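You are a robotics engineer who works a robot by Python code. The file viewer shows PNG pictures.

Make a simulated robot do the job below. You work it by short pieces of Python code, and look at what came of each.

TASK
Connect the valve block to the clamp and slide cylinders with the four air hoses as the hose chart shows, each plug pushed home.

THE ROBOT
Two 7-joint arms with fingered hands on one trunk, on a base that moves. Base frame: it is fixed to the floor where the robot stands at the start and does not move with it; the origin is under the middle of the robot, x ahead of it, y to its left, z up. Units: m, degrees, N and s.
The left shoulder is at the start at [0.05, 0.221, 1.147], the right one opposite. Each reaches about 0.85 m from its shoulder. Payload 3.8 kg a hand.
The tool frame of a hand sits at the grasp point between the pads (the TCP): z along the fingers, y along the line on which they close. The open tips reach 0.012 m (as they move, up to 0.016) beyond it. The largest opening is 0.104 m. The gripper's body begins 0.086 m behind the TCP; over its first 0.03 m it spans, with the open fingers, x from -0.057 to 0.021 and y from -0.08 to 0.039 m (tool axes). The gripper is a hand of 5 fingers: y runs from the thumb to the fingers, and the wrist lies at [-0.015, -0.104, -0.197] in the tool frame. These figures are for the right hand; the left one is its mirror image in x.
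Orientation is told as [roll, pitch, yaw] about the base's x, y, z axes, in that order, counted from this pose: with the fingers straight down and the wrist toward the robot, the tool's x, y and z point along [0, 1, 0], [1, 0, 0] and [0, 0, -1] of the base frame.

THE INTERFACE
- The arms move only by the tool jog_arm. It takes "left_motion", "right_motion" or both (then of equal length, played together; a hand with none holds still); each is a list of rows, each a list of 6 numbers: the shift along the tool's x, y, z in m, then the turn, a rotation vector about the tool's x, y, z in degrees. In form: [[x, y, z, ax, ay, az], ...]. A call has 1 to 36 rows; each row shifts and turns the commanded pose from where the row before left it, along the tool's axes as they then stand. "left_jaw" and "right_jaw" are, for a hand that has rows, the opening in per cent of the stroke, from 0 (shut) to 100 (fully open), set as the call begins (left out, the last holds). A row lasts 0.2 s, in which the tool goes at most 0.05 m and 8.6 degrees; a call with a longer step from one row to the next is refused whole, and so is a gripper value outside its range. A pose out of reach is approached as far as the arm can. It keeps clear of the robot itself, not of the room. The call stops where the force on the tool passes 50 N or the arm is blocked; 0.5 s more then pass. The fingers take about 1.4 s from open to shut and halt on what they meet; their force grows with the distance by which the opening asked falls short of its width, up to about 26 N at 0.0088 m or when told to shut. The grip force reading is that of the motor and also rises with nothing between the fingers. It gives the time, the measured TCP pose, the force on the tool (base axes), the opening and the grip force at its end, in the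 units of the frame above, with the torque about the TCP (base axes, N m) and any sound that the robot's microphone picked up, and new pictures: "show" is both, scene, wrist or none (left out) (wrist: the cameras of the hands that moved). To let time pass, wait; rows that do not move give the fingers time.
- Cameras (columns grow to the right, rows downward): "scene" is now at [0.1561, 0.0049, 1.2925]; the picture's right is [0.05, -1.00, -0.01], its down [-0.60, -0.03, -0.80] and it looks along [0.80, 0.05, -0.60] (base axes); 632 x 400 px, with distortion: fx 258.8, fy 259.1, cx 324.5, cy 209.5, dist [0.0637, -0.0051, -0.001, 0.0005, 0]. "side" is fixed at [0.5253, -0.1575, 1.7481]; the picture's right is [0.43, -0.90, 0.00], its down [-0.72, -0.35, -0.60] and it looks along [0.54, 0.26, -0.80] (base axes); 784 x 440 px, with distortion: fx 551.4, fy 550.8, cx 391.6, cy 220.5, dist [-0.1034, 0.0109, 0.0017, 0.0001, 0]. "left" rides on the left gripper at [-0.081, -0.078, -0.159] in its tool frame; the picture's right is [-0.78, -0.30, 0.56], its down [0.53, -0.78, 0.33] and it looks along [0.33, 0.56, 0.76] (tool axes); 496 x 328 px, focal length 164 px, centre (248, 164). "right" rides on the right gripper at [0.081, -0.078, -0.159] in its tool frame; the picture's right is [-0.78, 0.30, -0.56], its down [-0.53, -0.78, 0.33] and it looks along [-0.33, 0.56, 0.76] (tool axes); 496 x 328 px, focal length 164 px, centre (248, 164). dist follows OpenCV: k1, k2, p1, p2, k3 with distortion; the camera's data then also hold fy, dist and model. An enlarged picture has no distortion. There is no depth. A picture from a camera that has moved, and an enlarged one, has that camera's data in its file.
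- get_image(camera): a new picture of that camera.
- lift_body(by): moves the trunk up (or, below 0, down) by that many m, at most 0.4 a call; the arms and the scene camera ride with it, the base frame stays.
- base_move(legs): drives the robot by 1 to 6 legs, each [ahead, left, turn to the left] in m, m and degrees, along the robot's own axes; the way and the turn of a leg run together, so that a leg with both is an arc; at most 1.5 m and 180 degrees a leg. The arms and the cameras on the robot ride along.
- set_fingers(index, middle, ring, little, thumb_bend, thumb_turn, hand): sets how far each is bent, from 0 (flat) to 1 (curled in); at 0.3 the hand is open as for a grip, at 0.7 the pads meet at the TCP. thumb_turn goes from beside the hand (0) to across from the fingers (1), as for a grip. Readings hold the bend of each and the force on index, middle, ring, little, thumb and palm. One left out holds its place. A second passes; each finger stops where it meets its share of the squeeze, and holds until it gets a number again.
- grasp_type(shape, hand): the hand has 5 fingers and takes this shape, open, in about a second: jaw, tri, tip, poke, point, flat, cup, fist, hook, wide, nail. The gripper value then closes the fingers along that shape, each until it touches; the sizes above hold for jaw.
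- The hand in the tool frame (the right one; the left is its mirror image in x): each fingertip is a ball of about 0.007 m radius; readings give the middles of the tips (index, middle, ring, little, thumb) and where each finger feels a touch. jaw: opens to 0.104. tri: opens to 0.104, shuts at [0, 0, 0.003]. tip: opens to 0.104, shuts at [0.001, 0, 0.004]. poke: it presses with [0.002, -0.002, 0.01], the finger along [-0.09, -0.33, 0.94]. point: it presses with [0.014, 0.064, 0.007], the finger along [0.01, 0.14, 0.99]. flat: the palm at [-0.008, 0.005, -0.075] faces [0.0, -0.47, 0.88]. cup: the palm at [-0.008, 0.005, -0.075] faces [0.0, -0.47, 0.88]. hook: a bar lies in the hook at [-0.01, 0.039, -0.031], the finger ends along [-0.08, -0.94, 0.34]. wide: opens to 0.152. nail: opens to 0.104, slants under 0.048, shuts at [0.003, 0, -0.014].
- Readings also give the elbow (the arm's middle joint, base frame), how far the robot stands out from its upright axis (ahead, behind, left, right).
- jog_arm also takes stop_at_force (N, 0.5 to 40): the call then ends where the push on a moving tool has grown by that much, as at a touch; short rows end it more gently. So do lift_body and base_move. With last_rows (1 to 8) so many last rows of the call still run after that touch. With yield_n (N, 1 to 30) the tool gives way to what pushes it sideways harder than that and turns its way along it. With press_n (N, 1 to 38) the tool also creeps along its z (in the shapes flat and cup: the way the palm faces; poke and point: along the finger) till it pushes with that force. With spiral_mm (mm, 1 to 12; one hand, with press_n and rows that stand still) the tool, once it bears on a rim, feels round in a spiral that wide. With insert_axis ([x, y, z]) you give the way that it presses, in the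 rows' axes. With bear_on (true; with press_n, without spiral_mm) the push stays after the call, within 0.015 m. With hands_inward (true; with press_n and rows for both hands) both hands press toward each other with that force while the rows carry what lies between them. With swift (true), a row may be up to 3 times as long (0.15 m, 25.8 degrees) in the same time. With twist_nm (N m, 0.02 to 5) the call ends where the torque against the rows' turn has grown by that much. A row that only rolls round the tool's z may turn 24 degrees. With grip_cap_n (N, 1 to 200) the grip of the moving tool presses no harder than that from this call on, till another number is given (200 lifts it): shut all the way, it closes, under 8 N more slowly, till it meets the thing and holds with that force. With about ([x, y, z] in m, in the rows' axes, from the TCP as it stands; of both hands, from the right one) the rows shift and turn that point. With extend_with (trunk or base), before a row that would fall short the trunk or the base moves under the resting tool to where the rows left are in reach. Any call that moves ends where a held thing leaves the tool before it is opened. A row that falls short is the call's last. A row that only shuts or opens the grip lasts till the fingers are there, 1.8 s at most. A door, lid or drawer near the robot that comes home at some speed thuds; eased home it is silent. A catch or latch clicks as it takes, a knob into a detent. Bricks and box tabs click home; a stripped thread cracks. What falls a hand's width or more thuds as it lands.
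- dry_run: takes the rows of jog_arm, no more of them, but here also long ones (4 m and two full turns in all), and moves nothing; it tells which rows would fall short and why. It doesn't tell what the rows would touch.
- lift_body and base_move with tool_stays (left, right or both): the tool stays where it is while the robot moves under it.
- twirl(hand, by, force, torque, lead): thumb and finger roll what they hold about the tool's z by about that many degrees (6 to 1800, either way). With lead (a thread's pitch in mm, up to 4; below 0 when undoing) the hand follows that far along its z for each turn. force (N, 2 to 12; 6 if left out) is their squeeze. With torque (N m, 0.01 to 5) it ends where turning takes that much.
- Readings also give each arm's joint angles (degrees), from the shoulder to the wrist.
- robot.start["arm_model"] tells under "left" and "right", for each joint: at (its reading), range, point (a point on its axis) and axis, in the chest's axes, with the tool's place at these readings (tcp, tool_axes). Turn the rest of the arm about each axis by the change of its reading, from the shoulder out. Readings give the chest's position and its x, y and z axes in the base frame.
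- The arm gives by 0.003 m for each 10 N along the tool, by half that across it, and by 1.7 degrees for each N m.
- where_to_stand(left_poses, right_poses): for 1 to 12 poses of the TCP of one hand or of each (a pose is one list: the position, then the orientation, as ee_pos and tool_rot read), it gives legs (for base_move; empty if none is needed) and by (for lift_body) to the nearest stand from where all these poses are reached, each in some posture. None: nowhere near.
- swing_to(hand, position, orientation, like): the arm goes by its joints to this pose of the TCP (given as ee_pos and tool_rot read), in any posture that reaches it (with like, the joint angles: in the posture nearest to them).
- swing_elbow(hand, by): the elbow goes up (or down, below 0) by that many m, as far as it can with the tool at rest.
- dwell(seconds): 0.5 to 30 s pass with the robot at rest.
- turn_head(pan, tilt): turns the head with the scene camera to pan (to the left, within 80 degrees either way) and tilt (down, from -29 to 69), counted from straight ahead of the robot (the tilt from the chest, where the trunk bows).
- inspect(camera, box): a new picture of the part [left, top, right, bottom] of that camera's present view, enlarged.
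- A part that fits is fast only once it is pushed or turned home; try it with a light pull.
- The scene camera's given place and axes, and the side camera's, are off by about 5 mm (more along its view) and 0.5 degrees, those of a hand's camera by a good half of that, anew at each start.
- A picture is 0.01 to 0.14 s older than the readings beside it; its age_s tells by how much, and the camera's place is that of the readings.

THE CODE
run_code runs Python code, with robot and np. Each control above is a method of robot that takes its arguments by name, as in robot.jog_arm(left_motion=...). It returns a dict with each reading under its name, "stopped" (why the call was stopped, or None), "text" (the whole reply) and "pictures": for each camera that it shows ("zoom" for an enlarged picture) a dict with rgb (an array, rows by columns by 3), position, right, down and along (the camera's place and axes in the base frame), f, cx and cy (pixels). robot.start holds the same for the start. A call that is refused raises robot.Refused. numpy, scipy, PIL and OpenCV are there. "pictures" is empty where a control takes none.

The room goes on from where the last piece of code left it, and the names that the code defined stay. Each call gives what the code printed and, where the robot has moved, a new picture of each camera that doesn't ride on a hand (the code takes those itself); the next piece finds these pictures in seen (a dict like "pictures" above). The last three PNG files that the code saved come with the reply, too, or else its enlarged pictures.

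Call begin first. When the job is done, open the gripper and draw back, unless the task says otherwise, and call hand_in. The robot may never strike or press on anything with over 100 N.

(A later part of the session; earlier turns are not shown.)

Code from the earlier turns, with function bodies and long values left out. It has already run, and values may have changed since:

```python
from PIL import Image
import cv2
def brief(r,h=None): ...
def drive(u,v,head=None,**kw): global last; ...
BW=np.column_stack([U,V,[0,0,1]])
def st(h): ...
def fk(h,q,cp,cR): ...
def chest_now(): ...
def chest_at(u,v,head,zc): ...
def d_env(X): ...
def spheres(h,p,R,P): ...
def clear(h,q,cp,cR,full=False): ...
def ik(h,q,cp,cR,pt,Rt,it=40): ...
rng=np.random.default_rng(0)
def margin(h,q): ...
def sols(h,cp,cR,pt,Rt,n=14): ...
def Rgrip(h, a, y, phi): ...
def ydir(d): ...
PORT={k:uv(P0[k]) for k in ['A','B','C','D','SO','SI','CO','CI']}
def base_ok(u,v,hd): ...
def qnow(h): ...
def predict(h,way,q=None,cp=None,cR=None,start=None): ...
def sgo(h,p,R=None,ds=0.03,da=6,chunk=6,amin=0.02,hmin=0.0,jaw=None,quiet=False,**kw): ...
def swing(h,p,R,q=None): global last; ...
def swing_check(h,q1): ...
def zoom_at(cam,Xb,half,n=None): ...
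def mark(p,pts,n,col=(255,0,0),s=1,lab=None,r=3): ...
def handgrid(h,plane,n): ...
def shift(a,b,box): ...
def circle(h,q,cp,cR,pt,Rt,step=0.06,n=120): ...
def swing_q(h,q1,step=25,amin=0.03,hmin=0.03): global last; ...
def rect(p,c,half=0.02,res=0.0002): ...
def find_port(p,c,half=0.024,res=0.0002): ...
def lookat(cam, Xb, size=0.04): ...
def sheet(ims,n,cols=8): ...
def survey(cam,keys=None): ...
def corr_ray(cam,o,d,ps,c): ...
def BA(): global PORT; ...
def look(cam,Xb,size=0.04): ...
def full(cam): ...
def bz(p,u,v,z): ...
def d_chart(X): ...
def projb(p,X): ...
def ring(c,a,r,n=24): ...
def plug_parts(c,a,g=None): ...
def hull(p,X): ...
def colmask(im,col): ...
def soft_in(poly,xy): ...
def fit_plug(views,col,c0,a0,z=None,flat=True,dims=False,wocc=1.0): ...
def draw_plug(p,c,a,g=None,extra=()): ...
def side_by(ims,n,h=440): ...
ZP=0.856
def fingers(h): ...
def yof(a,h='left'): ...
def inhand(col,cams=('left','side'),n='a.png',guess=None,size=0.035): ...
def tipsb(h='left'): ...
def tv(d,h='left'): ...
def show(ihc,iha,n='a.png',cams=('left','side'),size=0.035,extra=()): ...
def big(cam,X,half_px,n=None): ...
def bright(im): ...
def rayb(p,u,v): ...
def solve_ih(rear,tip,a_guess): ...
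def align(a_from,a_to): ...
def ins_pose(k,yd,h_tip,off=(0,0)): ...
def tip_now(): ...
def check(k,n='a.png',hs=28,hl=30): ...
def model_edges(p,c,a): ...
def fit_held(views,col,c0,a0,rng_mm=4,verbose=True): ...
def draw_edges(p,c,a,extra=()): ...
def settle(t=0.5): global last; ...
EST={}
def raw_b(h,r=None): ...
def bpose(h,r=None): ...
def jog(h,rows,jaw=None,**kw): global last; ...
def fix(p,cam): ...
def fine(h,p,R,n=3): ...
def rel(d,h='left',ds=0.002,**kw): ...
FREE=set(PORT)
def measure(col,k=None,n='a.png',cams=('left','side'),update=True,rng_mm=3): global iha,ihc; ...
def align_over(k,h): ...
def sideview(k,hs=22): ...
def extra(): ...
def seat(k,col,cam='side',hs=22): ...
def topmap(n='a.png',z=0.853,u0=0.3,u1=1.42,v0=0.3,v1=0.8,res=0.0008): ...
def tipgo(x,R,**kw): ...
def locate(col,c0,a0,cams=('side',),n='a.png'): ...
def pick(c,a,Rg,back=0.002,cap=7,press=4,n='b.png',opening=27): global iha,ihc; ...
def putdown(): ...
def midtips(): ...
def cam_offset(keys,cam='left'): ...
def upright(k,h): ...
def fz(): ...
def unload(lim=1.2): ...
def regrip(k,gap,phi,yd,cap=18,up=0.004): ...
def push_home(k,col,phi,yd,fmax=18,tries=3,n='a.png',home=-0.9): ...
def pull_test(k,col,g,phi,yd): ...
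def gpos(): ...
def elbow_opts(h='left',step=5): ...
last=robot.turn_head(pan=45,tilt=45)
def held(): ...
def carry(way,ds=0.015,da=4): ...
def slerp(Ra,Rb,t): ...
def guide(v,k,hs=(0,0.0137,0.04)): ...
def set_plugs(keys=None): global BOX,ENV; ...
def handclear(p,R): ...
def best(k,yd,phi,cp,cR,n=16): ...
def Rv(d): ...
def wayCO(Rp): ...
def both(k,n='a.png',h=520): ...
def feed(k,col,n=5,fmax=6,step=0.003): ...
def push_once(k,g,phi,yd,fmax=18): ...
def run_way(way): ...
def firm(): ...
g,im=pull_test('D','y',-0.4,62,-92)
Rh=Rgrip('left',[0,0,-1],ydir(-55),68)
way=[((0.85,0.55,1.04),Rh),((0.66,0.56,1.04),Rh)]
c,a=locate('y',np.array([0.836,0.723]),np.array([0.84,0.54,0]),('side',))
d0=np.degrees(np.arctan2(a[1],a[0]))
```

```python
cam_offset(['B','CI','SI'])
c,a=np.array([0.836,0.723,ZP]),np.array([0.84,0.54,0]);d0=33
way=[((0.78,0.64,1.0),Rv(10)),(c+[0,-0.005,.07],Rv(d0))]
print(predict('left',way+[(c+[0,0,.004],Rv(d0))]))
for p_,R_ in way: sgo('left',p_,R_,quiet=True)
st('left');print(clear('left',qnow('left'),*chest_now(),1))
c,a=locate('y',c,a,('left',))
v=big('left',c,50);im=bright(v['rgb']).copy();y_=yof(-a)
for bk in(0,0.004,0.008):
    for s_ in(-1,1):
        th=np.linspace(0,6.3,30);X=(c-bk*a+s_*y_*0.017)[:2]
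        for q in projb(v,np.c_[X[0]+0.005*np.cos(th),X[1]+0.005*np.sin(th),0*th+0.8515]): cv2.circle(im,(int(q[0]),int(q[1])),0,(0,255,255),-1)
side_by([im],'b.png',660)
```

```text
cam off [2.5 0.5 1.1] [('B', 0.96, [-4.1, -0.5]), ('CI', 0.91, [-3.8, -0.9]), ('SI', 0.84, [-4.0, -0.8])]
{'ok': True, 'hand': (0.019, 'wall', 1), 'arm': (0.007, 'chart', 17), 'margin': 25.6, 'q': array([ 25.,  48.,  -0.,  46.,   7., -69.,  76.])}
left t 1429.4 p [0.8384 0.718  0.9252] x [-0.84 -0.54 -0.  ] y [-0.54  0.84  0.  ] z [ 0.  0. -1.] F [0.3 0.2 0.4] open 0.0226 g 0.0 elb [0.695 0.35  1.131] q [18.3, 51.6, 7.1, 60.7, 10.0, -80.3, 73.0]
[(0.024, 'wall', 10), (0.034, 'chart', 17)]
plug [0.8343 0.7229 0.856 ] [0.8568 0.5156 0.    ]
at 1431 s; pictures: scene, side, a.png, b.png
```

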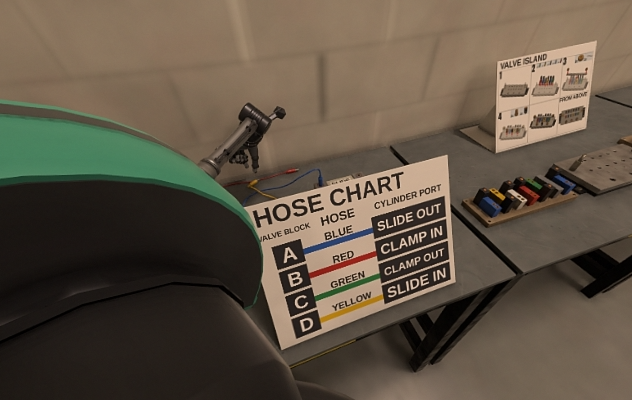

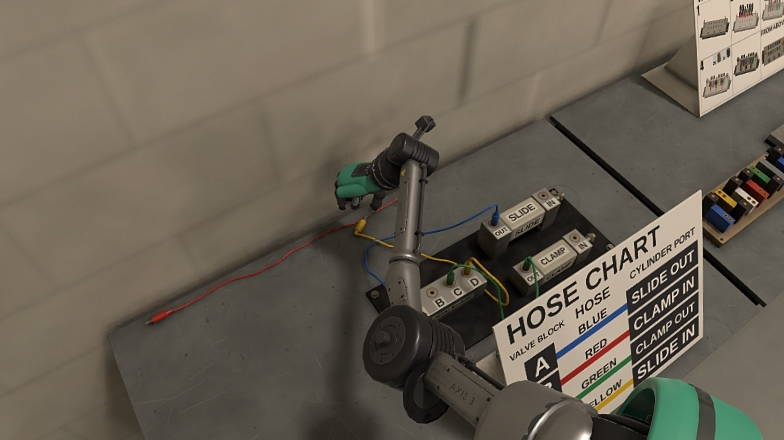

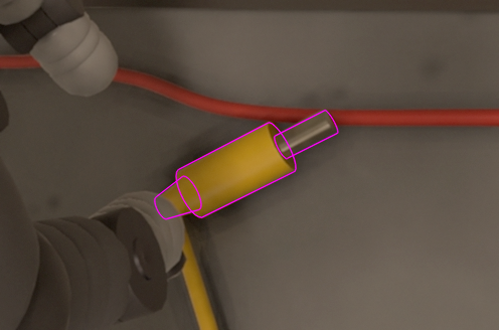

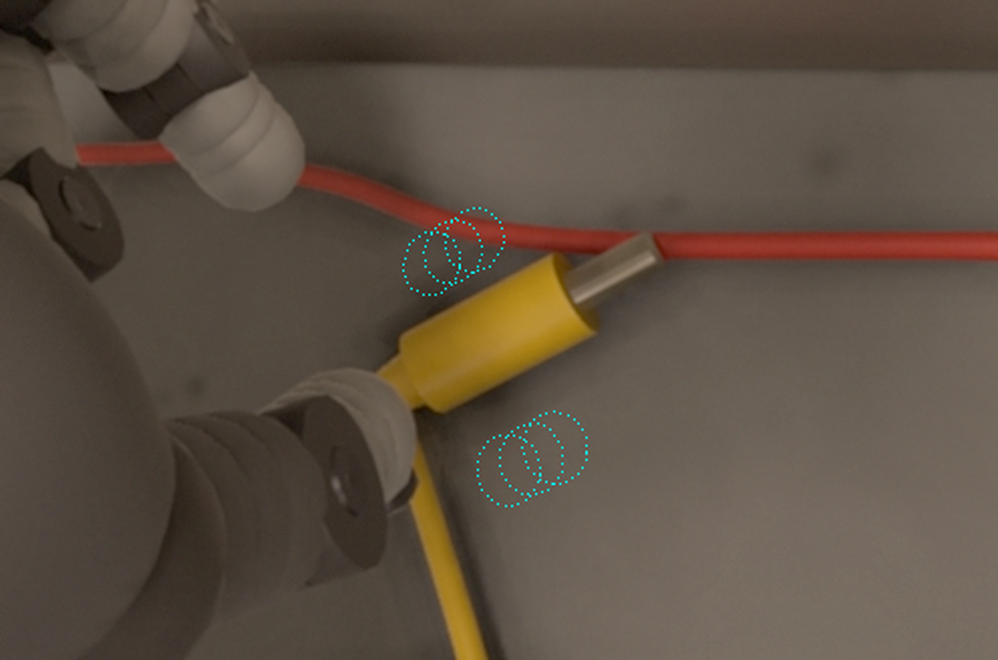

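```python
cY,aY=c.copy(),a.copy();d0=31
sgo('left',(0.76,0.60,1.03),Rv(0),quiet=True);st('left')
cp,cR=chest_now();p,R=fk('left',qnow('left'),cp,cR)[:2]
C_=circle('left',qnow('left'),cp,cR,p,R)
a2=np.array([np.cos(np.radians(63)),np.sin(np.radians(63)),0]);Rp=Rgrip('left',a2,yof(a2),52);Rm=Rgrip('left',[0,0,-1],ydir(-55),52)
X2=np.array([0.70,0.655,ZP])
w1=[(cY+[0,0,.07],Rv(d0)),(cY+[0,0,.004],Rv(d0)),((0.78,0.69,0.875),Rv(45)),(X2+[0,0,.012],Rv(63)),(X2+[0,0,.1],Rv(63))]
w2=[(X2+[0,0,.1],Rv(10)),(X2+[0,0,.08],Rp),(X2+[0,0,.004],Rp)]
w3=[((0.72,0.65,0.93),slerp(Rp,Rm,.3)),((0.82,0.64,1.02),slerp(Rp,Rm,.8)),((1.0,0.61,1.05),Rm),(PORT['SI']+[0,0,.08],Rm),(PORT['SI']+[0,0,.022],Rm)]
for i in range(0,len(C_),5):
    q=C_[i];e=fk('left',q,cp,cR)[2][3]
    if e[0]<0.72:
        print(i,np.degrees(q).round(),e.round(2),swing_check('left',q))
        for w_ in(w1,w1+w2,w1+w2+w3):
            pr=predict('left',w_,q=q);print('      ',pr['ok'],pr['arm'],pr['hand'],pr['margin'],pr['q'])
```

```text
left t 1435.7 p [0.7607 0.5991 1.0315] x [-1. -0.  0.] y [-0.  1. -0.] z [-0. -0. -1.] F [-0.7 -0.2 -0.5] open 0.0226 g 0.0 elb [0.544 0.261 1.115] q [-31.7, 42.6, 56.2, 112.4, 31.2, -85.7, 40.9]
90 [  9.  19.  59. 112.  -0. -96.   5.] [0.72 0.24 1.03] ((0.127, 'wall', 10), (0.018, 'chart', 17))
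       True (-0.062, 'chart', 17) (0.018, 'wall', 1) 19.9 [ 22.  24.  55.  81. -38. -95.  60.]
       True (-0.062, 'chart', 17) (0.013, 'table', 0) 14.1 [ -19.   37.   60.   53.   99.  -72. -158.]
       True (-0.062, 'chart', 17) (0.013, 'table', 0) 14.1 [ 36.  45. -13.  50.  89. -57. -11.]
95 [ -0.  25.  57. 112.   8. -95.  14.] [0.67 0.24 1.04] ((0.132, 'wall', 10), (0.053, 'chart', 20))
       True (-0.04, 'chart', 17) (0.018, 'wall', 1) 15.7 [ 14.  30.  49.  81. -27. -99.  66.]
       True (-0.04, 'chart', 17) (0.013, 'table', 0) 13.3 [ -23.   39.   55.   53.  106.  -68. -159.]
       True (-0.04, 'chart', 17) (0.013, 'table', 0) 13.3 [ 38.  50. -24.  50.  99. -53. -12.]
100 [-10.  31.  55. 112.  16. -93.  24.] [0.62 0.25 1.05] ((0.135, 'wall', 1), (0.079, 'chart', 21))
       True (-0.02, 'chart', 17) (0.018, 'wall', 1) 12.6 [   6.   36.   43.   81.  -15. -102.   74.]
       True (-0.02, 'chart', 17) (0.013, 'table', 0) 12.2 [ -26.   41.   51.   53.  113.  -65. -160.]
       False (-0.02, 'chart', 17) (0.013, 'table', 0) 1.1 [-65. 115.  29.  77. 163. -19. -19.]
105 [-21.  37.  55. 112.  24. -90.  33.] [0.58 0.25 1.08] ((0.136, 'plugA', 11), (0.099, 'chart', 21))
       True (-0.001, 'chart', 17) (0.018, 'wall', 1) 11.4 [  -3.   44.   37.   81.   -0. -104.   84.]
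       True (-0.001, 'chart', 17) (0.013, 'table', 0) 1.1 [ -28.   42.   50.   53.  116.  -64. -160.]
       False (-0.001, 'chart', 17) (0.013, 'table', 0) 1.1 [-65. 115.  29.  77. 163. -19. -19.]
110 [-32.  43.  56. 112.  31. -86.  41.] [0.54 0.26 1.12] ((0.136, 'plugA', 11), (0.118, 'chart', 21))
       True (0.016, 'chart', 17) (0.018, 'wall', 1) 13.2 [ -14.   55.   32.   81.   18. -102.   96.]
       True (0.016, 'chart', 17) (0.013, 'table', 0) 1.1 [ -28.   42.   50.   53.  116.  -64. -160.]
       False (0.016, 'chart', 17) (0.013, 'table', 0) 1.1 [-65. 115.  29.  77. 163. -19. -19.]
115 [-44.  48.  59. 112.  37. -81.  48.] [0.52 0.27 1.16] ((0.136, 'plugA', 11), (0.118, 'chart', 21))
       True (0.033, 'chart', 17) (0.018, 'wall', 1) 21.0 [-34.  70.  31.  81.  40. -94. 110.]
       True (0.033, 'chart', 17) (0.013, 'table', 0) 1.1 [ -28.   42.   50.   53.  116.  -64. -160.]
       False (0.033, 'chart', 17) (0.013, 'table', 0) 1.1 [-65. 115.  29.  77. 163. -19. -19.]
120 [-56.  52.  64. 112.  43. -75.  55.] [0.5  0.28 1.2 ] ((0.135, 'wall', 1), (0.118, 'chart', 21))
       False (0.07, 'wall', 26) (-0.009, 'wall', 10) 1.1 [-29. 117. -30.  81.  94. -55. 126.]
       False (0.07, 'wall', 26) (-0.009, 'wall', 10) 1.1 [  26.   87. -110.   53. -115.  -65.  154.]
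       False (0.059, 'plugSO', 26) (-0.009, 'wall', 10) 1.1 [  83.   59. -119.   50.   -5.   36.  143.]
at 1436 s; pictures: scene, side
```

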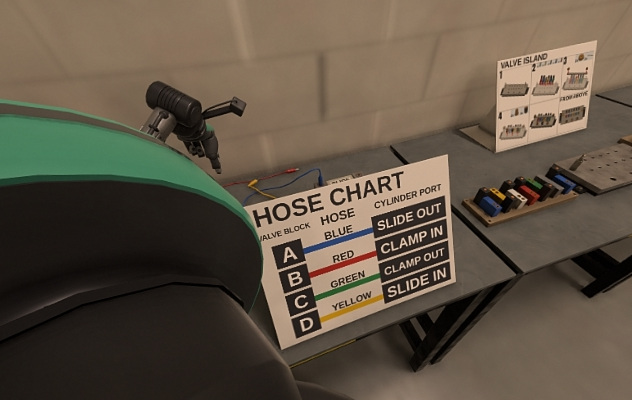

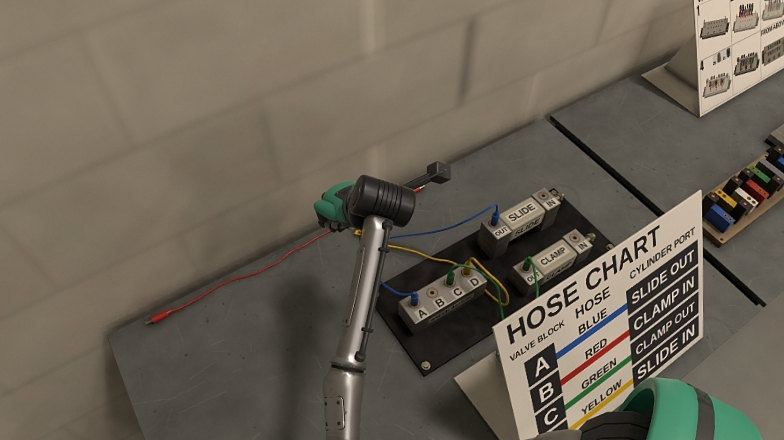

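```python
def scan(way,cp,cR,start,n=24,step=4,show=4):
    p_,R_=start;s=[x for x in sols('left',cp,cR,np.array(p_),R_,n) if x[1][5]<0]
    if not s: print('   none');return []
    C=circle('left',s[0][1],cp,cR,np.array(p_),R_,n=50);out=[]
    for q in C[::step]:
        if clear('left',q,cp,cR)<0.02:continue
        pr=predict('left',way,q=q,cp=cp,cR=cR)
        if pr['ok']: out.append((min(pr['arm'][0],pr['margin']/200),np.degrees(q).round().tolist(),pr['arm'],pr['margin'],pr['q'].tolist()))
    out.sort(key=lambda o:-o[0])
    for o in out[:show]:print('    ',o)
    return out
for u_,zc in[(0.80,1.295),(0.80,1.34),(0.76,1.295),(0.72,1.295)]:
    cp,cR=chest_at(u_,-0.102,-64.8,zc);print(u_,zc)
    scan(w1,cp,cR,((0.76,0.60,1.03),Rv(0)),show=3);print('   --')
    scan(w2[2:]+w3,cp,cR,w2[1],show=4)
```

```text
0.8 1.295
     (0.031, [-44.0, 48.0, 59.0, 112.0, 37.0, -79.0, 49.0], (0.031, 'chart', 17), 21.7, [-35.0, 71.0, 31.0, 80.0, 41.0, -93.0, 110.0])
     (0.018, [-35.0, 44.0, 56.0, 112.0, 33.0, -83.0, 43.0], (0.018, 'chart', 17), 14.7, [-17.0, 58.0, 31.0, 80.0, 22.0, -100.0, 99.0])
     (0.005, [-26.0, 39.0, 55.0, 112.0, 27.0, -87.0, 37.0], (0.005, 'chart', 17), 12.1, [-7.0, 49.0, 35.0, 80.0, 7.0, -103.0, 89.0])
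   --
0.8 1.34
     (0.011, [-48.0, 49.0, 53.0, 109.0, 35.0, -72.0, 54.0], (0.011, 'chart', 17), 21.0, [-22.0, 67.0, 17.0, 75.0, 36.0, -90.0, 110.0])
     (0.002, [-39.0, 44.0, 51.0, 109.0, 31.0, -76.0, 47.0], (0.002, 'chart', 17), 19.9, [-13.0, 55.0, 24.0, 75.0, 20.0, -95.0, 100.0])
     (-0.007, [-30.0, 38.0, 50.0, 109.0, 26.0, -80.0, 40.0], (-0.007, 'chart', 17), 18.0, [-6.0, 47.0, 31.0, 75.0, 6.0, -97.0, 92.0])
   --
0.76 1.295
     (0.07, [101.0, 116.0, -107.0, 111.0, 48.0, -68.0, 70.0], (0.07, 'chart', 17), 20.4, [97.0, 92.0, -119.0, 78.0, 61.0, -84.0, 122.0])
     (0.068, [91.0, 115.0, -101.0, 111.0, 50.0, -64.0, 73.0], (0.068, 'chart', 17), 31.1, [85.0, 92.0, -108.0, 78.0, 62.0, -84.0, 122.0])
     (0.066, [80.0, 114.0, -93.0, 111.0, 52.0, -61.0, 76.0], (0.066, 'chart', 17), 31.3, [74.0, 92.0, -97.0, 78.0, 62.0, -84.0, 122.0])
   --
     (-0.016, [-32.0, 40.0, 56.0, 72.0, 108.0, -62.0, -143.0], (-0.016, 'chart', 17), 16.5, [49.0, 43.0, -28.0, 38.0, 96.0, -54.0, -15.0])
     (-0.029, [24.0, 26.0, 94.0, 72.0, 37.0, -103.0, -156.0], (-0.029, 'chart', 17), 5.4, [63.0, 13.0, 73.0, 38.0, -3.0, -75.0, -38.0])
     (-0.03, [-25.0, 36.0, 60.0, 72.0, 99.0, -68.0, -141.0], (-0.03, 'chart', 17), 17.6, [47.0, 40.0, -16.0, 38.0, 86.0, -57.0, -15.0])
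     (-0.041, [18.0, 26.0, 89.0, 72.0, 46.0, -100.0, -152.0], (-0.041, 'chart', 17), 6.4, [59.0, 14.0, 63.0, 38.0, 7.0, -75.0, -34.0])
0.72 1.295
     (0.047, [112.0, 110.0, -116.0, 109.0, 46.0, -72.0, 72.0], (0.047, 'chart', 17), 13.5, [105.0, 85.0, -129.0, 75.0, 66.0, -84.0, 125.0])
     (0.047, [101.0, 109.0, -108.0, 109.0, 48.0, -70.0, 75.0], (0.047, 'chart', 17), 24.5, [94.0, 85.0, -117.0, 75.0, 64.0, -85.0, 124.0])
     (0.046, [91.0, 108.0, -100.0, 109.0, 50.0, -67.0, 77.0], (0.046, 'chart', 17), 24.4, [83.0, 86.0, -105.0, 75.0, 63.0, -86.0, 124.0])
   --
at 1436 s; pictures: none, as the robot has not moved
```

```python
def scan2(way,cp,cR,start,n=60,show=5,neg=True):
    p_,R_=start;out=[];seen_=[]
    for i in range(n):
        q0=np.radians([rng.uniform(-60,130),rng.uniform(20,130),rng.uniform(-140,90),rng.uniform(40,120),rng.uniform(-150,150),rng.uniform(-100,-10 if neg else 100),rng.uniform(-160,160)])
        q,ok=ik('left',q0,cp,cR,np.array(p_,float),R_)
        if not ok or clear('left',q,cp,cR)<0.02 or any(np.abs(q-s).max()<0.12 for s in seen_):continue
        seen_.append(q);pr=predict('left',way,q=q,cp=cp,cR=cR)
        if pr['ok']: out.append((round(min(pr['arm'][0],pr['margin']/200),3),np.degrees(q).round().astype(int).tolist(),fk('left',q,cp,cR)[2][3].round(2).tolist(),pr['arm'],pr['margin'],pr['q'].astype(int).tolist()))
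    out.sort(key=lambda o:-o[0])
    for o in out[:show]:print('    ',o)
    return out
cp,cR=chest_now()
o1=scan2(w1,cp,cR,((0.76,0.60,1.03),Rv(0)),n=50,show=6);print('--')
o2=scan2(w2[2:]+w3,cp,cR,w2[1],n=70,show=8,neg=False)
```

```text
(0.076, [81, 121, -95, 112, 53, -58, 71], [0.5, 0.29, 1.31], (0.076, 'chart', 17), 30.8, [77, 97, -101, 81, 61, -81, 120])
     (0.072, [69, 120, -88, 112, 56, -54, 75], [0.51, 0.3, 1.34], (0.072, 'chart', 17), 31.1, [64, 97, -90, 81, 63, -80, 121])
     (0.065, [50, 122, -77, 112, 59, -46, 81], [0.52, 0.3, 1.38], (0.065, 'chart', 17), 29.9, [42, 97, -71, 81, 66, -78, 122])
     (0.064, [48, 122, -76, 112, -121, 45, -98], [0.53, 0.31, 1.39], (0.064, 'chart', 17), 29.7, [40, 97, -69, 81, -114, 78, -58])
     (0.061, [42, 123, -73, 112, 60, -43, 84], [0.54, 0.31, 1.4], (0.061, 'chart', 17), 28.9, [33, 98, -63, 81, 67, -77, 122])
     (0.053, [28, 126, -66, 112, 61, -36, 90], [0.56, 0.31, 1.43], (0.053, 'chart', 17), 26.0, [13, 100, -47, 81, 71, -74, 124])
--
     (0.047, [133, 134, -126, 68, -52, 58, 28], [0.51, 0.26, 1.15], (0.059, 'plugSO', 26), 9.3, [87, 58, -127, 50, 3, 36, 139])
     (0.006, [35, 103, -107, 68, 52, 58, -22], [0.57, 0.36, 1.32], (0.031, 'chart', 17), 1.1, [53, 60, -63, 50, -50, 43, 162])
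     (0.006, [67, 107, -126, 68, 36, 53, -15], [0.54, 0.34, 1.3], (0.035, 'chart', 17), 1.1, [55, 60, -67, 50, -47, 42, 161])
     (0.006, [142, 139, -121, 68, 115, -64, -148], [0.53, 0.25, 1.12], (0.059, 'plugSO', 26), 1.1, [76, 61, -105, 50, 163, -37, -31])
     (0.006, [121, 128, -131, 68, 147, -52, -160], [0.5, 0.27, 1.19], (0.059, 'plugSO', 26), 1.1, [76, 61, -105, 50, 163, -37, -31])
     (0.006, [133, 134, -126, 68, 128, -58, -152], [0.51, 0.26, 1.15], (0.059, 'plugSO', 26), 1.1, [76, 61, -105, 50, 163, -37, -31])
     (0.006, [108, 121, -134, 68, -12, 48, 9], [0.5, 0.29, 1.23], (0.059, 'plugSO', 26), 1.1, [79, 60, -112, 50, -11, 37, 146])
     (0.006, [119, 127, -131, 68, -29, 51, 18], [0.5, 0.27, 1.2], (0.059, 'plugSO', 26), 1.1, [79, 60, -111, 50, -11, 37, 146])
at 1436 s; pictures: none, as the robot has not moved
```

```python
import time as _t
def apin(ang): return np.array([np.cos(np.radians(ang)),np.sin(np.radians(ang)),0])
def way_to(k,X,ang,yd,mid):
    a_=apin(ang);Rp=Rgrip('left',a_,yof(a_),52);Rm=Rgrip('left',[0,0,-1],ydir(yd),52);X=np.r_[X[:2],ZP]
    return (X+[0,0,.08],Rp),[(X+[0,0,.004],Rp),(X+[0.01,0,.06],slerp(Rp,Rm,mid[0])),((0.80,mid[2],1.02),slerp(Rp,Rm,mid[1])),((1.0,mid[3],1.05),Rm),(PORT[k]+[0,0,.08],Rm),(PORT[k]+[0,0,.024],Rm)]
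res=[];t0_=_t.time()
for zc in(1.295,1.36):
  cp,cR=chest_at(0.80,-0.102,-64.8,zc)
  for X,ang in[((0.70,0.655),63),((0.70,0.655),80),((0.66,0.60),63),((0.66,0.6),80)]:
    s,_=way_to('SI',X,ang,-55,(.3,.8,.64,.61))
    q,ok=ik('left',np.radians([-30,35,58,72,100,-62,-143]),cp,cR,*s)
    if not ok: continue
    C=circle('left',q,cp,cR,*s,n=14)
    for q in C[::4]:
      for mid in[(.3,.8,.64,.61),(.1,.5,.62,.58),(.6,1,.58,.58)]:
        pr=predict('left',way_to('SI',X,ang,-55,mid)[1],q=q,cp=cp,cR=cR)
        if pr['ok']:res.append((round(min(pr['arm'][0],pr['margin']/200),3),zc,X,ang,mid,np.degrees(q).round().astype(int).tolist(),pr['arm'],pr['margin'],pr['q'].astype(int).tolist()))
res.sort(key=lambda r:-r[0]);print(_t.time()-t0_)
for r_ in res[:16]:print(r_)
```

```text
29.239338397979736
(0.024, 1.36, (0.66, 0.6), 80, (0.3, 0.8, 0.64, 0.61), [-50, 28, 52, 82, 122, -39, -148], (0.024, 'chart', 17), 7.9, [45, 42, -34, 28, 110, -51, -30])
(0.024, 1.36, (0.66, 0.6), 80, (0.6, 1, 0.58, 0.58), [-50, 28, 52, 82, 122, -39, -148], (0.024, 'chart', 17), 8.6, [45, 42, -33, 28, 109, -51, -30])
(0.023, 1.36, (0.7, 0.655), 80, (0.1, 0.5, 0.62, 0.58), [-36, 34, 50, 72, 111, -42, -142], (0.023, 'chart', 17), 12.3, [45, 42, -32, 28, 108, -52, -30])
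(0.022, 1.36, (0.7, 0.655), 80, (0.3, 0.8, 0.64, 0.61), [-41, 38, 46, 72, 121, -37, -145], (0.022, 'chart', 17), 11.5, [45, 42, -31, 28, 108, -52, -30])
(0.022, 1.36, (0.7, 0.655), 80, (0.6, 1, 0.58, 0.58), [-41, 38, 46, 72, 121, -37, -145], (0.022, 'chart', 17), 11.5, [45, 41, -30, 28, 107, -52, -29])
(0.02, 1.36, (0.66, 0.6), 80, (0.3, 0.8, 0.64, 0.61), [-44, 24, 56, 82, 112, -44, -144], (0.02, 'chart', 17), 13.7, [44, 41, -27, 28, 104, -52, -29])
(0.02, 1.36, (0.66, 0.6), 80, (0.6, 1, 0.58, 0.58), [-44, 24, 56, 82, 112, -44, -144], (0.02, 'chart', 17), 13.7, [44, 41, -27, 28, 104, -53, -29])
(0.018, 1.36, (0.7, 0.655), 80, (0.3, 0.8, 0.64, 0.61), [-36, 34, 50, 72, 111, -42, -142], (0.018, 'chart', 17), 13.8, [44, 40, -24, 28, 101, -53, -29])
(0.018, 1.36, (0.7, 0.655), 80, (0.6, 1, 0.58, 0.58), [-36, 34, 50, 72, 111, -42, -142], (0.018, 'chart', 17), 13.8, [44, 40, -23, 28, 100, -53, -29])
(0.015, 1.36, (0.66, 0.6), 80, (0.1, 0.5, 0.62, 0.58), [-38, 21, 60, 82, 103, -49, -141], (0.015, 'chart', 17), 15.6, [44, 39, -21, 28, 97, -54, -29])
(0.014, 1.36, (0.7, 0.655), 80, (0.1, 0.5, 0.62, 0.58), [-31, 30, 55, 72, 101, -47, -140], (0.014, 'chart', 17), 15.4, [43, 39, -20, 28, 96, -54, -29])
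(0.012, 1.36, (0.66, 0.6), 80, (0.3, 0.8, 0.64, 0.61), [-38, 21, 60, 82, 103, -49, -141], (0.012, 'chart', 17), 15.6, [43, 38, -17, 28, 94, -55, -29])
(0.012, 1.36, (0.66, 0.6), 80, (0.6, 1, 0.58, 0.58), [-38, 21, 60, 82, 103, -49, -141], (0.012, 'chart', 17), 15.6, [43, 38, -17, 28, 94, -55, -29])
(0.01, 1.36, (0.7, 0.655), 80, (0.6, 1, 0.58, 0.58), [-46, 41, 43, 72, 131, -34, -150], (0.024, 'chart', 17), 2.0, [45, 42, -34, 28, 110, -51, -30])
(0.01, 1.36, (0.7, 0.655), 80, (0.3, 0.8, 0.64, 0.61), [-31, 30, 55, 72, 101, -47, -140], (0.01, 'chart', 17), 15.4, [43, 38, -14, 28, 92, -55, -29])
(0.009, 1.36, (0.7, 0.655), 80, (0.6, 1, 0.58, 0.58), [-31, 30, 55, 72, 101, -47, -140], (0.009, 'chart', 17), 15.4, [43, 37, -13, 28, 90, -56, -29])
at 1436 s; pictures: none, as the robot has not moved
```

```python
res=[];t0_=_t.time()
for u_,zc in[(0.805,1.295),(0.86,1.295),(0.86,1.24)]:
  cp,cR=chest_at(u_,-0.102,-64.8,zc)
  for X,ang in[((0.70,0.655),63),((0.70,0.655),85),((0.68,0.64),105)]:
    s,_=way_to('SI',X,ang,-55,(.3,.8,.64,.61))
    q,ok=ik('left',np.radians([60,107,-120,68,36,53,-15]),cp,cR,*s)
    if not ok: print('no',u_,zc,X,ang);continue
    C=circle('left',q,cp,cR,*s,n=30)
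    for q in C[::7]:
      for yd in(-50,-62):
        pr=predict('left',way_to('SI',X,ang,yd,(.3,.8,.62,.59))[1],q=q,cp=cp,cR=cR)
        if pr['ok']:res.append((round(min(pr['arm'][0],pr['margin']/200),3),u_,zc,X,ang,yd,np.degrees(q).round().astype(int).tolist(),pr['arm'],pr['margin'],pr['q'].astype(int).tolist()))
res.sort(key=lambda r:-r[0]);print(_t.time()-t0_)
for r_ in res[:24]:print(r_)
```

```text
18.42040491104126
(0.057, 0.86, 1.24, (0.7, 0.655), 63, -50, [28, 109, -108, 66, 56, 70, -20], (0.057, 'plugSO', 26), 18.4, [-48, 120, 0, 76, 35, 31, 122])
(0.057, 0.86, 1.24, (0.7, 0.655), 63, -50, [9, 107, -98, 66, 65, 75, -23], (0.057, 'plugSO', 26), 13.3, [-49, 129, -10, 76, 55, 37, 112])
(0.057, 0.86, 1.24, (0.7, 0.655), 85, -50, [78, 129, -118, 88, 22, 28, -2], (0.057, 'plugSO', 26), 11.9, [-50, 111, 13, 76, 9, 28, 138])
(0.057, 0.86, 1.24, (0.7, 0.655), 85, -50, [68, 126, -116, 88, 40, 32, -13], (0.057, 'plugSO', 26), 12.2, [-48, 115, 6, 76, 23, 29, 130])
(0.057, 0.86, 1.24, (0.7, 0.655), 85, -50, [54, 122, -113, 88, 56, 37, -22], (0.057, 'plugSO', 26), 17.2, [-48, 119, 0, 76, 34, 31, 123])
(0.057, 0.86, 1.24, (0.7, 0.655), 85, -50, [38, 119, -107, 88, 69, 45, -28], (0.057, 'plugSO', 26), 18.0, [-48, 124, -5, 76, 45, 34, 116])
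(0.057, 0.86, 1.24, (0.7, 0.655), 85, -50, [19, 117, -99, 88, 80, 52, -31], (0.057, 'plugSO', 26), 11.7, [-50, 131, -12, 76, 59, 39, 110])
(0.057, 0.86, 1.24, (0.68, 0.64), 105, -50, [80, 136, -117, 102, 86, 8, -59], (0.057, 'plugSO', 26), 12.3, [-48, 126, -6, 76, 48, 35, 115])
(0.057, 0.86, 1.24, (0.68, 0.64), 105, -50, [63, 131, -114, 102, 96, 20, -58], (0.057, 'plugSO', 26), 16.1, [-48, 126, -7, 76, 50, 35, 114])
(0.057, 0.86, 1.24, (0.68, 0.64), 105, -50, [45, 126, -108, 102, 102, 31, -54], (0.057, 'plugSO', 26), 14.1, [-49, 128, -9, 76, 54, 37, 112])
(0.053, 0.86, 1.24, (0.7, 0.655), 63, -50, [47, 111, -115, 66, 44, 65, -16], (0.057, 'plugSO', 26), 10.6, [-49, 113, 9, 76, 16, 29, 134])
(0.05, 0.86, 1.24, (0.7, 0.655), 85, -50, [87, 132, -118, 88, 4, 27, 11], (0.057, 'plugSO', 26), 10.1, [-56, 105, 25, 76, -7, 28, 148])
(0.043, 0.86, 1.24, (0.68, 0.64), 105, -50, [87, 139, -118, 102, 69, 3, -47], (0.057, 'plugSO', 26), 8.5, [-48, 125, -6, 76, 47, 34, 116])
(0.038, 0.86, 1.24, (0.68, 0.64), 105, -50, [89, 140, -118, 102, 52, 2, -31], (0.057, 'plugSO', 26), 7.6, [-48, 124, -4, 76, 44, 34, 117])
(0.037, 0.86, 1.24, (0.7, 0.655), 85, -62, [38, 119, -107, 88, 69, 45, -28], (0.067, 'plugSO', 26), 7.4, [-59, 126, 1, 63, 38, 49, 119])
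(0.037, 0.86, 1.24, (0.68, 0.64), 105, -62, [89, 140, -118, 102, 52, 2, -31], (0.067, 'plugSO', 26), 7.4, [-59, 126, 1, 63, 38, 49, 119])
(0.037, 0.86, 1.24, (0.68, 0.64), 105, -62, [87, 139, -118, 102, 69, 3, -47], (0.067, 'plugSO', 26), 7.4, [-59, 128, -1, 63, 41, 49, 117])
(0.037, 0.86, 1.24, (0.68, 0.64), 105, -62, [80, 136, -117, 102, 86, 8, -59], (0.067, 'plugSO', 26), 7.4, [-59, 128, -2, 63, 42, 50, 117])
(0.037, 0.86, 1.24, (0.68, 0.64), 105, -62, [63, 131, -114, 102, 96, 20, -58], (0.067, 'plugSO', 26), 7.4, [-59, 129, -3, 63, 44, 50, 116])
(0.036, 0.86, 1.24, (0.7, 0.655), 63, -62, [118, 132, -117, 66, -38, 63, 24], (0.036, 'chart', 16), 11.4, [79, 75, -97, 63, -29, 47, 151])
(0.036, 0.86, 1.24, (0.7, 0.655), 63, -62, [9, 107, -98, 66, 65, 75, -23], (0.067, 'plugSO', 26), 7.3, [-59, 129, -4, 63, 45, 51, 116])
(0.036, 0.86, 1.24, (0.68, 0.64), 105, -50, [90, 140, -118, 102, 34, 1, -14], (0.057, 'plugSO', 26), 7.2, [-48, 121, -1, 76, 38, 32, 121])
(0.036, 0.86, 1.24, (0.68, 0.64), 105, -62, [90, 140, -118, 102, 34, 1, -14], (0.067, 'plugSO', 26), 7.2, [-59, 124, 5, 63, 32, 47, 121])
(0.035, 0.86, 1.295, (0.7, 0.655), 85, -62, [109, 135, -128, 81, -23, 28, 23], (0.055, 'chart', 17), 7.1, [65, 68, -89, 52, -25, 47, 144])
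at 1436 s; pictures: none, as the robot has not moved
```

```python
SC=BW.T@np.array([0.5253,-0.1575,1.7481])
def sight(q,cp,cR,X):
    p,R,P,A=fk('left',q,cp,cR);S,r_=spheres('left',p,R,P);S=np.vstack([S[:1],S[12:]]);r_=np.r_[r_[:1],r_[12:]]
    d=np.array(X)-SC;d/=np.linalg.norm(d);w=S-SC
    hd=cp+cR@[0.03,0,0.2]
    return round(float((np.linalg.norm(w-np.outer(w@d,d),axis=1)-r_).min()),3)
for r_ in [r for r in res if r[2]>1.29][:22]:
    cp,cR=chest_at(r_[1],-0.102,-64.8,r_[2]);q=np.radians(r_[-1]);print(r_,fk('left',q,cp,cR)[2][3].round(2),sight(q,cp,cR,PORT['SI']+[0,0,.02]))
r_=res[0];cp,cR=chest_at(r_[1],-0.102,-64.8,r_[2]);q=np.radians(r_[-1]);print(r_,fk('left',q,cp,cR)[2][3].round(2),sight(q,cp,cR,PORT['SI']+[0,0,.02]))
```

```text
(0.035, 0.86, 1.295, (0.7, 0.655), 85, -62, [109, 135, -128, 81, -23, 28, 23], (0.055, 'chart', 17), 7.1, [65, 68, -89, 52, -25, 47, 144]) [0.78 0.39 1.23] 0.045
(0.022, 0.86, 1.295, (0.7, 0.655), 63, -62, [32, 99, -116, 58, 61, 71, -22], (0.022, 'chart', 17), 11.9, [43, 65, -51, 52, -48, 52, 152]) [0.77 0.38 1.2 ] 0.05
(0.017, 0.805, 1.295, (0.7, 0.655), 63, -62, [49, 103, -117, 67, 48, 57, -20], (0.017, 'chart', 17), 11.7, [57, 55, -63, 39, -48, 53, 152]) [0.78 0.38 1.2 ] 0.051
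(0.016, 0.805, 1.295, (0.7, 0.655), 85, -62, [108, 131, -130, 87, -22, 19, 26], (0.035, 'chart', 17), 3.2, [66, 56, -84, 39, -30, 50, 147]) [0.78 0.38 1.22] 0.051
(0.013, 0.86, 1.295, (0.68, 0.64), 105, -62, [102, 139, -128, 96, 2, 1, 9], (0.013, 'chart', 17), 5.8, [40, 63, -44, 52, -54, 53, 154]) [0.77 0.38 1.19] 0.049
(0.011, 0.86, 1.295, (0.7, 0.655), 85, -62, [102, 131, -129, 81, -4, 27, 11], (0.043, 'chart', 17), 2.3, [56, 67, -74, 52, -33, 48, 147]) [0.78 0.39 1.22] 0.048
(0.009, 0.86, 1.295, (0.7, 0.655), 85, -50, [109, 135, -128, 81, -23, 28, 23], (0.057, 'plugSO', 26), 1.9, [56, 75, -79, 67, -34, 31, 159]) [0.74 0.39 1.24] 0.034
(0.006, 0.805, 1.295, (0.7, 0.655), 63, -50, [120, 127, -132, 67, -29, 52, 18], (0.057, 'plugSO', 26), 1.1, [75, 65, -103, 58, -23, 30, 156]) [0.75 0.39 1.24] 0.032
(0.006, 0.805, 1.295, (0.7, 0.655), 63, -62, [120, 127, -132, 67, -29, 52, 18], (0.056, 'chart', 17), 1.1, [78, 55, -113, 39, -6, 48, 139]) [0.8  0.39 1.24] 0.03
(0.006, 0.805, 1.295, (0.7, 0.655), 63, -50, [109, 121, -134, 67, -11, 49, 9], (0.057, 'plugSO', 26), 1.1, [75, 65, -103, 58, -22, 30, 156]) [0.75 0.39 1.24] 0.034
(0.006, 0.805, 1.295, (0.7, 0.655), 63, -62, [109, 121, -134, 67, -11, 49, 9], (0.056, 'chart', 17), 1.1, [78, 55, -113, 39, -6, 48, 139]) [0.8  0.39 1.24] 0.03
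(0.006, 0.805, 1.295, (0.7, 0.655), 63, -50, [97, 116, -135, 67, 7, 49, -1], (0.057, 'plugSO', 26), 1.1, [75, 65, -103, 58, -22, 30, 156]) [0.75 0.39 1.24] 0.034
(0.006, 0.805, 1.295, (0.7, 0.655), 63, -62, [97, 116, -135, 67, 7, 49, -1], (0.056, 'chart', 17), 1.1, [78, 55, -113, 39, -6, 48, 139]) [0.8  0.39 1.24] 0.03
(0.006, 0.805, 1.295, (0.7, 0.655), 63, -50, [84, 110, -133, 67, 23, 51, -9], (0.057, 'plugSO', 26), 1.1, [68, 65, -92, 58, -31, 31, 160]) [0.74 0.39 1.23] 0.03
(0.006, 0.805, 1.295, (0.7, 0.655), 63, -62, [84, 110, -133, 67, 23, 51, -9], (0.024, 'chart', 17), 1.1, [60, 56, -71, 39, -41, 52, 150]) [0.78 0.38 1.2 ] 0.051
(0.006, 0.805, 1.295, (0.7, 0.655), 63, -50, [67, 106, -127, 67, 37, 54, -16], (0.057, 'plugSO', 26), 1.1, [68, 65, -92, 58, -31, 31, 160]) [0.74 0.39 1.23] 0.03
(0.006, 0.805, 1.295, (0.7, 0.655), 63, -62, [67, 106, -127, 67, 37, 54, -16], (0.024, 'chart', 17), 1.1, [60, 56, -71, 39, -41, 52, 150]) [0.78 0.38 1.2 ] 0.051
(0.006, 0.805, 1.295, (0.7, 0.655), 63, -50, [49, 103, -117, 67, 48, 57, -20], (0.057, 'plugSO', 26), 1.1, [68, 65, -92, 58, -31, 31, 160]) [0.74 0.39 1.23] 0.03
(0.006, 0.805, 1.295, (0.7, 0.655), 63, -50, [30, 102, -105, 67, 55, 60, -23], (0.057, 'plugSO', 26), 1.1, [68, 65, -92, 58, -31, 31, 160]) [0.74 0.39 1.23] 0.03
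(0.006, 0.805, 1.295, (0.7, 0.655), 85, -50, [108, 131, -130, 87, -22, 19, 26], (0.057, 'plugSO', 26), 1.1, [68, 65, -92, 58, -31, 31, 160]) [0.74 0.39 1.23] 0.03
(0.006, 0.805, 1.295, (0.7, 0.655), 85, -50, [102, 128, -130, 87, -4, 18, 12], (0.057, 'plugSO', 26), 1.1, [68, 65, -92, 58, -31, 31, 160]) [0.74 0.39 1.23] 0.03
(0.006, 0.805, 1.295, (0.7, 0.655), 85, -62, [102, 128, -130, 87, -4, 18, 12], (0.028, 'chart', 17), 1.1, [62, 56, -75, 39, -38, 51, 149]) [0.78 0.38 1.21] 0.05
(0.057, 0.86, 1.24, (0.7, 0.655), 63, -50, [28, 109, -108, 66, 56, 70, -20], (0.057, 'plugSO', 26), 18.4, [-48, 120, 0, 76, 35, 31, 122]) [0.8  0.39 1.31] -0.002
at 1436 s; pictures: none, as the robot has not moved
```

```python
res=[]
cp0,cR0=chest_at(0.72,-0.102,-64.8,1.295)
for k,yd,vm in(('SI',-58,0.58),('CI',-52,0.48)):
  Rm=Rgrip('left',[0,0,-1],ydir(yd),52);out=[]
  for X,ang in[((0.68,0.65),68),((0.63,0.61),68)]:
    a_=apin(ang);Rp=Rgrip('left',a_,yof(a_),52);X=np.r_[X,ZP]
    q,ok=ik('left',np.radians([-33,30,62,80,103,-66,-142]),cp0,cR0,X+[0,0,.08],Rp)
    for du in(0.10,0.14,0.18,0.22):
      for dz in(0,0.045,0.085):
        M1=np.array([PORT[k][0]-du-0.02,vm,1.04])
        w_=[(X+[0,0,.004],Rp),(X+[0.01,0,.06],slerp(Rp,Rm,.3)),((0.78,0.5*(vm+X[1]),1.02),slerp(Rp,Rm,.8)),(M1,Rm)]
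        p1=predict('left',w_,q=q,cp=cp0,cR=cR0);q1=np.radians(p1['q'])
        cp1,cR1=chest_at(0.72+du,-0.102,-64.8,1.295+dz)
        cl=clear('left',q1,cp1,cR1)
        p2=predict('left',[(PORT[k]+[0,0,.08],Rm),(PORT[k]+[0,0,.024],Rm),(PORT[k]+[0,0,.015],Rgrip('left',[0,0,-1],ydir(yd),66))],q=q1,cp=cp1,cR=cR1)
        if p1['ok'] and p2['ok']:out.append((round(min(p1['arm'][0],cl,p2['arm'][0]),3),k,X[:2].tolist(),du,dz,p1['arm'],p1['margin'],p1['q'].astype(int).tolist(),round(cl,3),p2['arm'],p2['margin'],p2['q'].astype(int).tolist(),sight(np.radians(p2['q']),cp1,cR1,PORT[k]+[0,0,.02])))
  out.sort(key=lambda o:-o[0])
  for o in out[:7]:print(o)
print([base_ok(u_,-0.102,-64.8) for u_ in(0.86,0.9,0.94)])
```

```text
(0.021, 'SI', [0.63, 0.61], 0.14, 0.085, (0.071, 'table', 26), 22.9, [32, 63, -15, 58, 106, -65, -12], np.float64(0.094), (0.021, 'chart', 17), 32.0, [26, 51, -24, 53, 94, -45, -20], 0.029)
(0.019, 'SI', [0.63, 0.61], 0.18, 0.085, (0.071, 'table', 26), 22.9, [19, 69, -8, 63, 113, -63, -14], np.float64(0.095), (0.019, 'chart', 17), 41.5, [16, 56, -20, 59, 98, -43, -21], 0.022)
(0.019, 'SI', [0.63, 0.61], 0.22, 0.085, (0.071, 'table', 26), 22.9, [1, 73, 5, 66, 120, -63, -17], np.float64(0.093), (0.019, 'chart', 17), 44.7, [5, 59, -12, 65, 102, -43, -24], 0.024)
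(0.016, 'SI', [0.68, 0.65], 0.14, 0.085, (0.071, 'table', 26), 24.9, [31, 61, -11, 58, 102, -67, -11], np.float64(0.086), (0.016, 'chart', 17), 32.0, [25, 49, -20, 53, 90, -46, -20], 0.028)
(0.013, 'SI', [0.68, 0.65], 0.18, 0.085, (0.071, 'table', 26), 24.9, [18, 66, -3, 63, 108, -66, -13], np.float64(0.09), (0.013, 'chart', 17), 41.5, [15, 53, -14, 59, 94, -46, -21], 0.026)
(0.011, 'SI', [0.68, 0.65], 0.22, 0.085, (0.071, 'table', 26), 24.9, [3, 69, 9, 66, 112, -66, -15], np.float64(0.093), (0.011, 'chart', 17), 47.3, [4, 56, -6, 65, 96, -46, -23], 0.025)
(-0.002, 'SI', [0.63, 0.61], 0.22, 0.045, (0.071, 'table', 26), 22.9, [1, 73, 5, 66, 120, -63, -17], np.float64(0.072), (-0.002, 'chart', 17), 44.7, [1, 65, -9, 72, 103, -43, -18], 0.026)
(0.017, 'CI', [0.63, 0.61], 0.14, 0, (0.071, 'table', 26), 22.9, [-17, 77, 12, 95, 107, -40, 13], np.float64(0.081), (0.017, 'chart', 19), 48.4, [6, 70, -22, 95, 71, -32, 31], 0.019)
(0.015, 'CI', [0.63, 0.61], 0.1, 0, (0.071, 'table', 26), 22.9, [11, 74, -13, 90, 101, -41, 17], np.float64(0.079), (0.015, 'chart', 19), 53.5, [18, 63, -30, 89, 68, -37, 31], 0.015)
(0.009, 'CI', [0.68, 0.65], 0.1, 0, (0.071, 'table', 26), 24.9, [9, 70, -8, 90, 97, -44, 18], np.float64(0.067), (0.009, 'chart', 19), 53.6, [16, 61, -25, 89, 66, -39, 30], 0.019)
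(0.008, 'CI', [0.68, 0.65], 0.14, 0, (0.071, 'table', 26), 24.9, [-13, 71, 13, 95, 100, -45, 14], np.float64(0.064), (0.008, 'chart', 19), 48.5, [2, 66, -15, 95, 69, -36, 29], 0.019)
(0.007, 'CI', [0.63, 0.61], 0.1, 0.045, (0.071, 'table', 26), 22.9, [11, 74, -13, 90, 101, -41, 17], np.float64(0.114), (0.007, 'chart', 19), 54.3, [18, 58, -32, 82, 68, -33, 26], 0.019)
(0.007, 'CI', [0.63, 0.61], 0.14, 0.045, (0.071, 'table', 26), 22.9, [-17, 77, 12, 95, 107, -40, 13], np.float64(0.118), (0.007, 'chart', 19), 49.3, [7, 63, -26, 88, 71, -30, 25], 0.013)
(0.004, 'CI', [0.63, 0.61], 0.18, 0, (0.071, 'table', 26), 22.9, [-29, 67, 30, 99, 101, -47, 11], np.float64(0.05), (0.004, 'chart', 19), 37.5, [-15, 74, -5, 100, 76, -29, 28], 0.017)
[(0.271, np.float64(0.081)), (0.254, np.float64(0.081)), (0.218, np.float64(0.081))]
at 1436 s; pictures: none, as the robot has not moved
```

```python
def rand_way(k,X,ang,prm):
    a_=apin(ang);Rp=Rgrip('left',a_,yof(a_),52);X=np.r_[X[:2],ZP]
    Rf=Rgrip('left',[0,0,-1],ydir(prm['yd']),52);Rmid=Rgrip('left',[0,0,-1],ydir(prm['ym']),52)
    return (X+[0,0,.08],Rp),[(X+[0,0,.004],Rp),(X+[0.01,-0.005,.06],slerp(Rp,Rmid,prm['f0'])),((0.80,prm['v1'],prm['z1']),slerp(Rp,Rmid,prm['f1'])),((0.98,prm['v2'],prm['z2']),slerp(Rp,Rmid,prm['f2'])),(PORT[k]+[0,0,.085],Rf),(PORT[k]+[0,0,.024],Rf)]
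def rand_prm(yd=(-62,-48),v2=(0.54,0.62)):
    return {k_:round(float(v_),3) for k_,v_ in dict(yd=rng.uniform(*yd),ym=rng.uniform(-90,-55),f0=rng.uniform(0,.4),f1=rng.uniform(.3,.9),f2=rng.uniform(.8,1),v1=rng.uniform(.56,.65),z1=rng.uniform(1.0,1.06),v2=rng.uniform(*v2),z2=rng.uniform(1.03,1.08)).items()}
def score(pr): return round(min(pr['arm'][0],pr['margin']/200,pr['hand'][0]+0.045) if pr['ok'] else -1,3)
res=[];t0_=_t.time()
for u_,zc in[(0.805,1.295),(0.83,1.27)]:
  cp,cR=chest_at(u_,-0.102,-64.8,zc)
  for X,ang in[((0.70,0.655),63),((0.69,0.65),75)]:
    s,_=rand_way('SI',X,ang,rand_prm())
    q,ok=ik('left',np.radians([60,107,-120,68,36,53,-15]),cp,cR,*s)
    C=circle('left',q,cp,cR,*s,n=30)
    for i in range(110):
        q=C[rng.integers(len(C))];prm=rand_prm()
        pr=predict('left',rand_way('SI',X,ang,prm)[1],q=q,cp=cp,cR=cR)
        res.append((score(pr),u_,zc,ang,list(prm.values()),np.degrees(q).round().astype(int).tolist(),pr['arm'],pr['margin'],pr['q'].astype(int).tolist()))
res.sort(key=lambda r:-r[0]);print(_t.time()-t0_)
for u_ in(0.805,0.83):
    for r_ in [r for r in res if r[1]==u_][:9]:print(r_)
```

```text
48.21455955505371
(0.021, 0.805, 1.295, 75, [-60.938, -63.235, 0.075, 0.683, 0.967, 0.562, 1.043, 0.56, 1.065], [113, 132, -129, 79, -27, 36, 23], (0.021, 'chart', 17), 4.2, [57, 56, -65, 41, -46, 51, 152])
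(0.021, 0.805, 1.295, 75, [-59.49, -71.502, 0.392, 0.676, 0.84, 0.605, 1.03, 0.552, 1.048], [113, 132, -129, 79, -27, 36, 23], (0.046, 'chart', 17), 4.2, [68, 59, -91, 44, -26, 45, 148])
(0.017, 0.805, 1.295, 75, [-56.996, -64.546, 0.318, 0.56, 0.958, 0.636, 1.053, 0.546, 1.053], [112, 132, -129, 79, -25, 35, 21], (0.045, 'chart', 17), 3.4, [63, 61, -81, 48, -34, 42, 154])
(0.017, 0.805, 1.295, 75, [-54.533, -58.094, 0.029, 0.622, 0.993, 0.627, 1.009, 0.544, 1.031], [112, 132, -129, 79, -25, 35, 21], (0.048, 'chart', 17), 3.4, [61, 62, -79, 52, -37, 39, 158])
(0.013, 0.805, 1.295, 75, [-55.867, -68.464, 0.372, 0.756, 0.818, 0.614, 1.037, 0.544, 1.032], [110, 131, -130, 79, -22, 35, 20], (0.053, 'chart', 17), 2.5, [67, 62, -89, 50, -29, 40, 153])
(0.012, 0.805, 1.295, 75, [-54.299, -87.967, 0.309, 0.474, 0.82, 0.58, 1.055, 0.603, 1.059], [110, 131, -130, 79, -22, 35, 20], (0.028, 'wall', 25), 2.4, [58, 62, -74, 52, -42, 39, 160])
(0.006, 0.805, 1.295, 63, [-55.347, -56.566, 0.385, 0.776, 0.891, 0.638, 1.029, 0.593, 1.045], [59, 105, -123, 67, 42, 55, -18], (0.039, 'chart', 17), 1.1, [57, 61, -70, 51, -44, 42, 159])
(0.006, 0.805, 1.295, 63, [-55.253, -75.756, 0.294, 0.301, 0.805, 0.564, 1.011, 0.613, 1.057], [84, 110, -133, 67, 23, 51, -9], (0.031, 'chart', 17), 1.1, [52, 60, -61, 51, -51, 43, 161])
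(0.006, 0.805, 1.295, 63, [-58.834, -73.921, 0.384, 0.508, 0.969, 0.645, 1.02, 0.548, 1.041], [77, 108, -131, 67, 30, 52, -12], (0.035, 'chart', 17), 1.1, [61, 59, -75, 45, -39, 46, 153])
(0.033, 0.83, 1.27, 63, [-61.684, -61.931, 0.256, 0.539, 0.965, 0.566, 1.043, 0.606, 1.05], [117, 129, -125, 67, -32, 56, 20], (0.037, 'chart', 17), 6.6, [66, 66, -82, 52, -34, 48, 152])
(0.028, 0.83, 1.27, 63, [-58.766, -66.623, 0.071, 0.325, 0.959, 0.637, 1.001, 0.573, 1.039], [115, 128, -125, 67, -29, 56, 19], (0.048, 'chart', 17), 5.5, [69, 68, -89, 56, -31, 43, 153])
(0.028, 0.83, 1.27, 63, [-56.418, -88.737, 0.285, 0.559, 0.877, 0.58, 1.051, 0.545, 1.046], [115, 128, -125, 67, -29, 56, 19], (0.054, 'chart', 17), 5.5, [70, 69, -90, 59, -31, 40, 156])
(0.026, 0.83, 1.27, 75, [-59.383, -86.757, 0.206, 0.804, 0.833, 0.581, 1.013, 0.581, 1.038], [99, 129, -125, 80, -8, 37, 13], (0.032, 'chart', 17), 5.3, [57, 67, -69, 55, -43, 46, 157])
(0.023, 0.83, 1.27, 75, [-60.257, -70.247, 0.28, 0.653, 0.826, 0.562, 1.048, 0.581, 1.052], [106, 133, -124, 80, -21, 38, 21], (0.023, 'chart', 17), 5.5, [53, 65, -60, 54, -48, 49, 158])
(0.021, 0.83, 1.27, 63, [-58.854, -68.606, 0.104, 0.8, 0.914, 0.592, 1.047, 0.593, 1.062], [114, 128, -126, 67, -27, 55, 18], (0.044, 'chart', 17), 4.3, [66, 68, -83, 56, -34, 44, 154])
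(0.021, 0.83, 1.27, 75, [-57.763, -66.4, 0.327, 0.686, 0.942, 0.625, 1.009, 0.569, 1.038], [100, 130, -125, 80, -11, 37, 15], (0.038, 'chart', 17), 4.2, [59, 68, -72, 57, -42, 44, 159])
(0.019, 0.83, 1.27, 75, [-59.57, -58.817, 0.144, 0.505, 0.821, 0.578, 1.043, 0.585, 1.061], [111, 135, -123, 80, -32, 40, 27], (0.021, 'chart', 17), 3.8, [50, 65, -56, 55, -51, 49, 160])
(0.019, 0.83, 1.27, 75, [-60.114, -55.34, 0.145, 0.806, 0.852, 0.565, 1.024, 0.567, 1.068], [108, 134, -123, 80, -27, 39, 24], (0.019, 'chart', 17), 4.2, [50, 64, -55, 54, -52, 50, 159])
at 1436 s; pictures: none, as the robot has not moved
```

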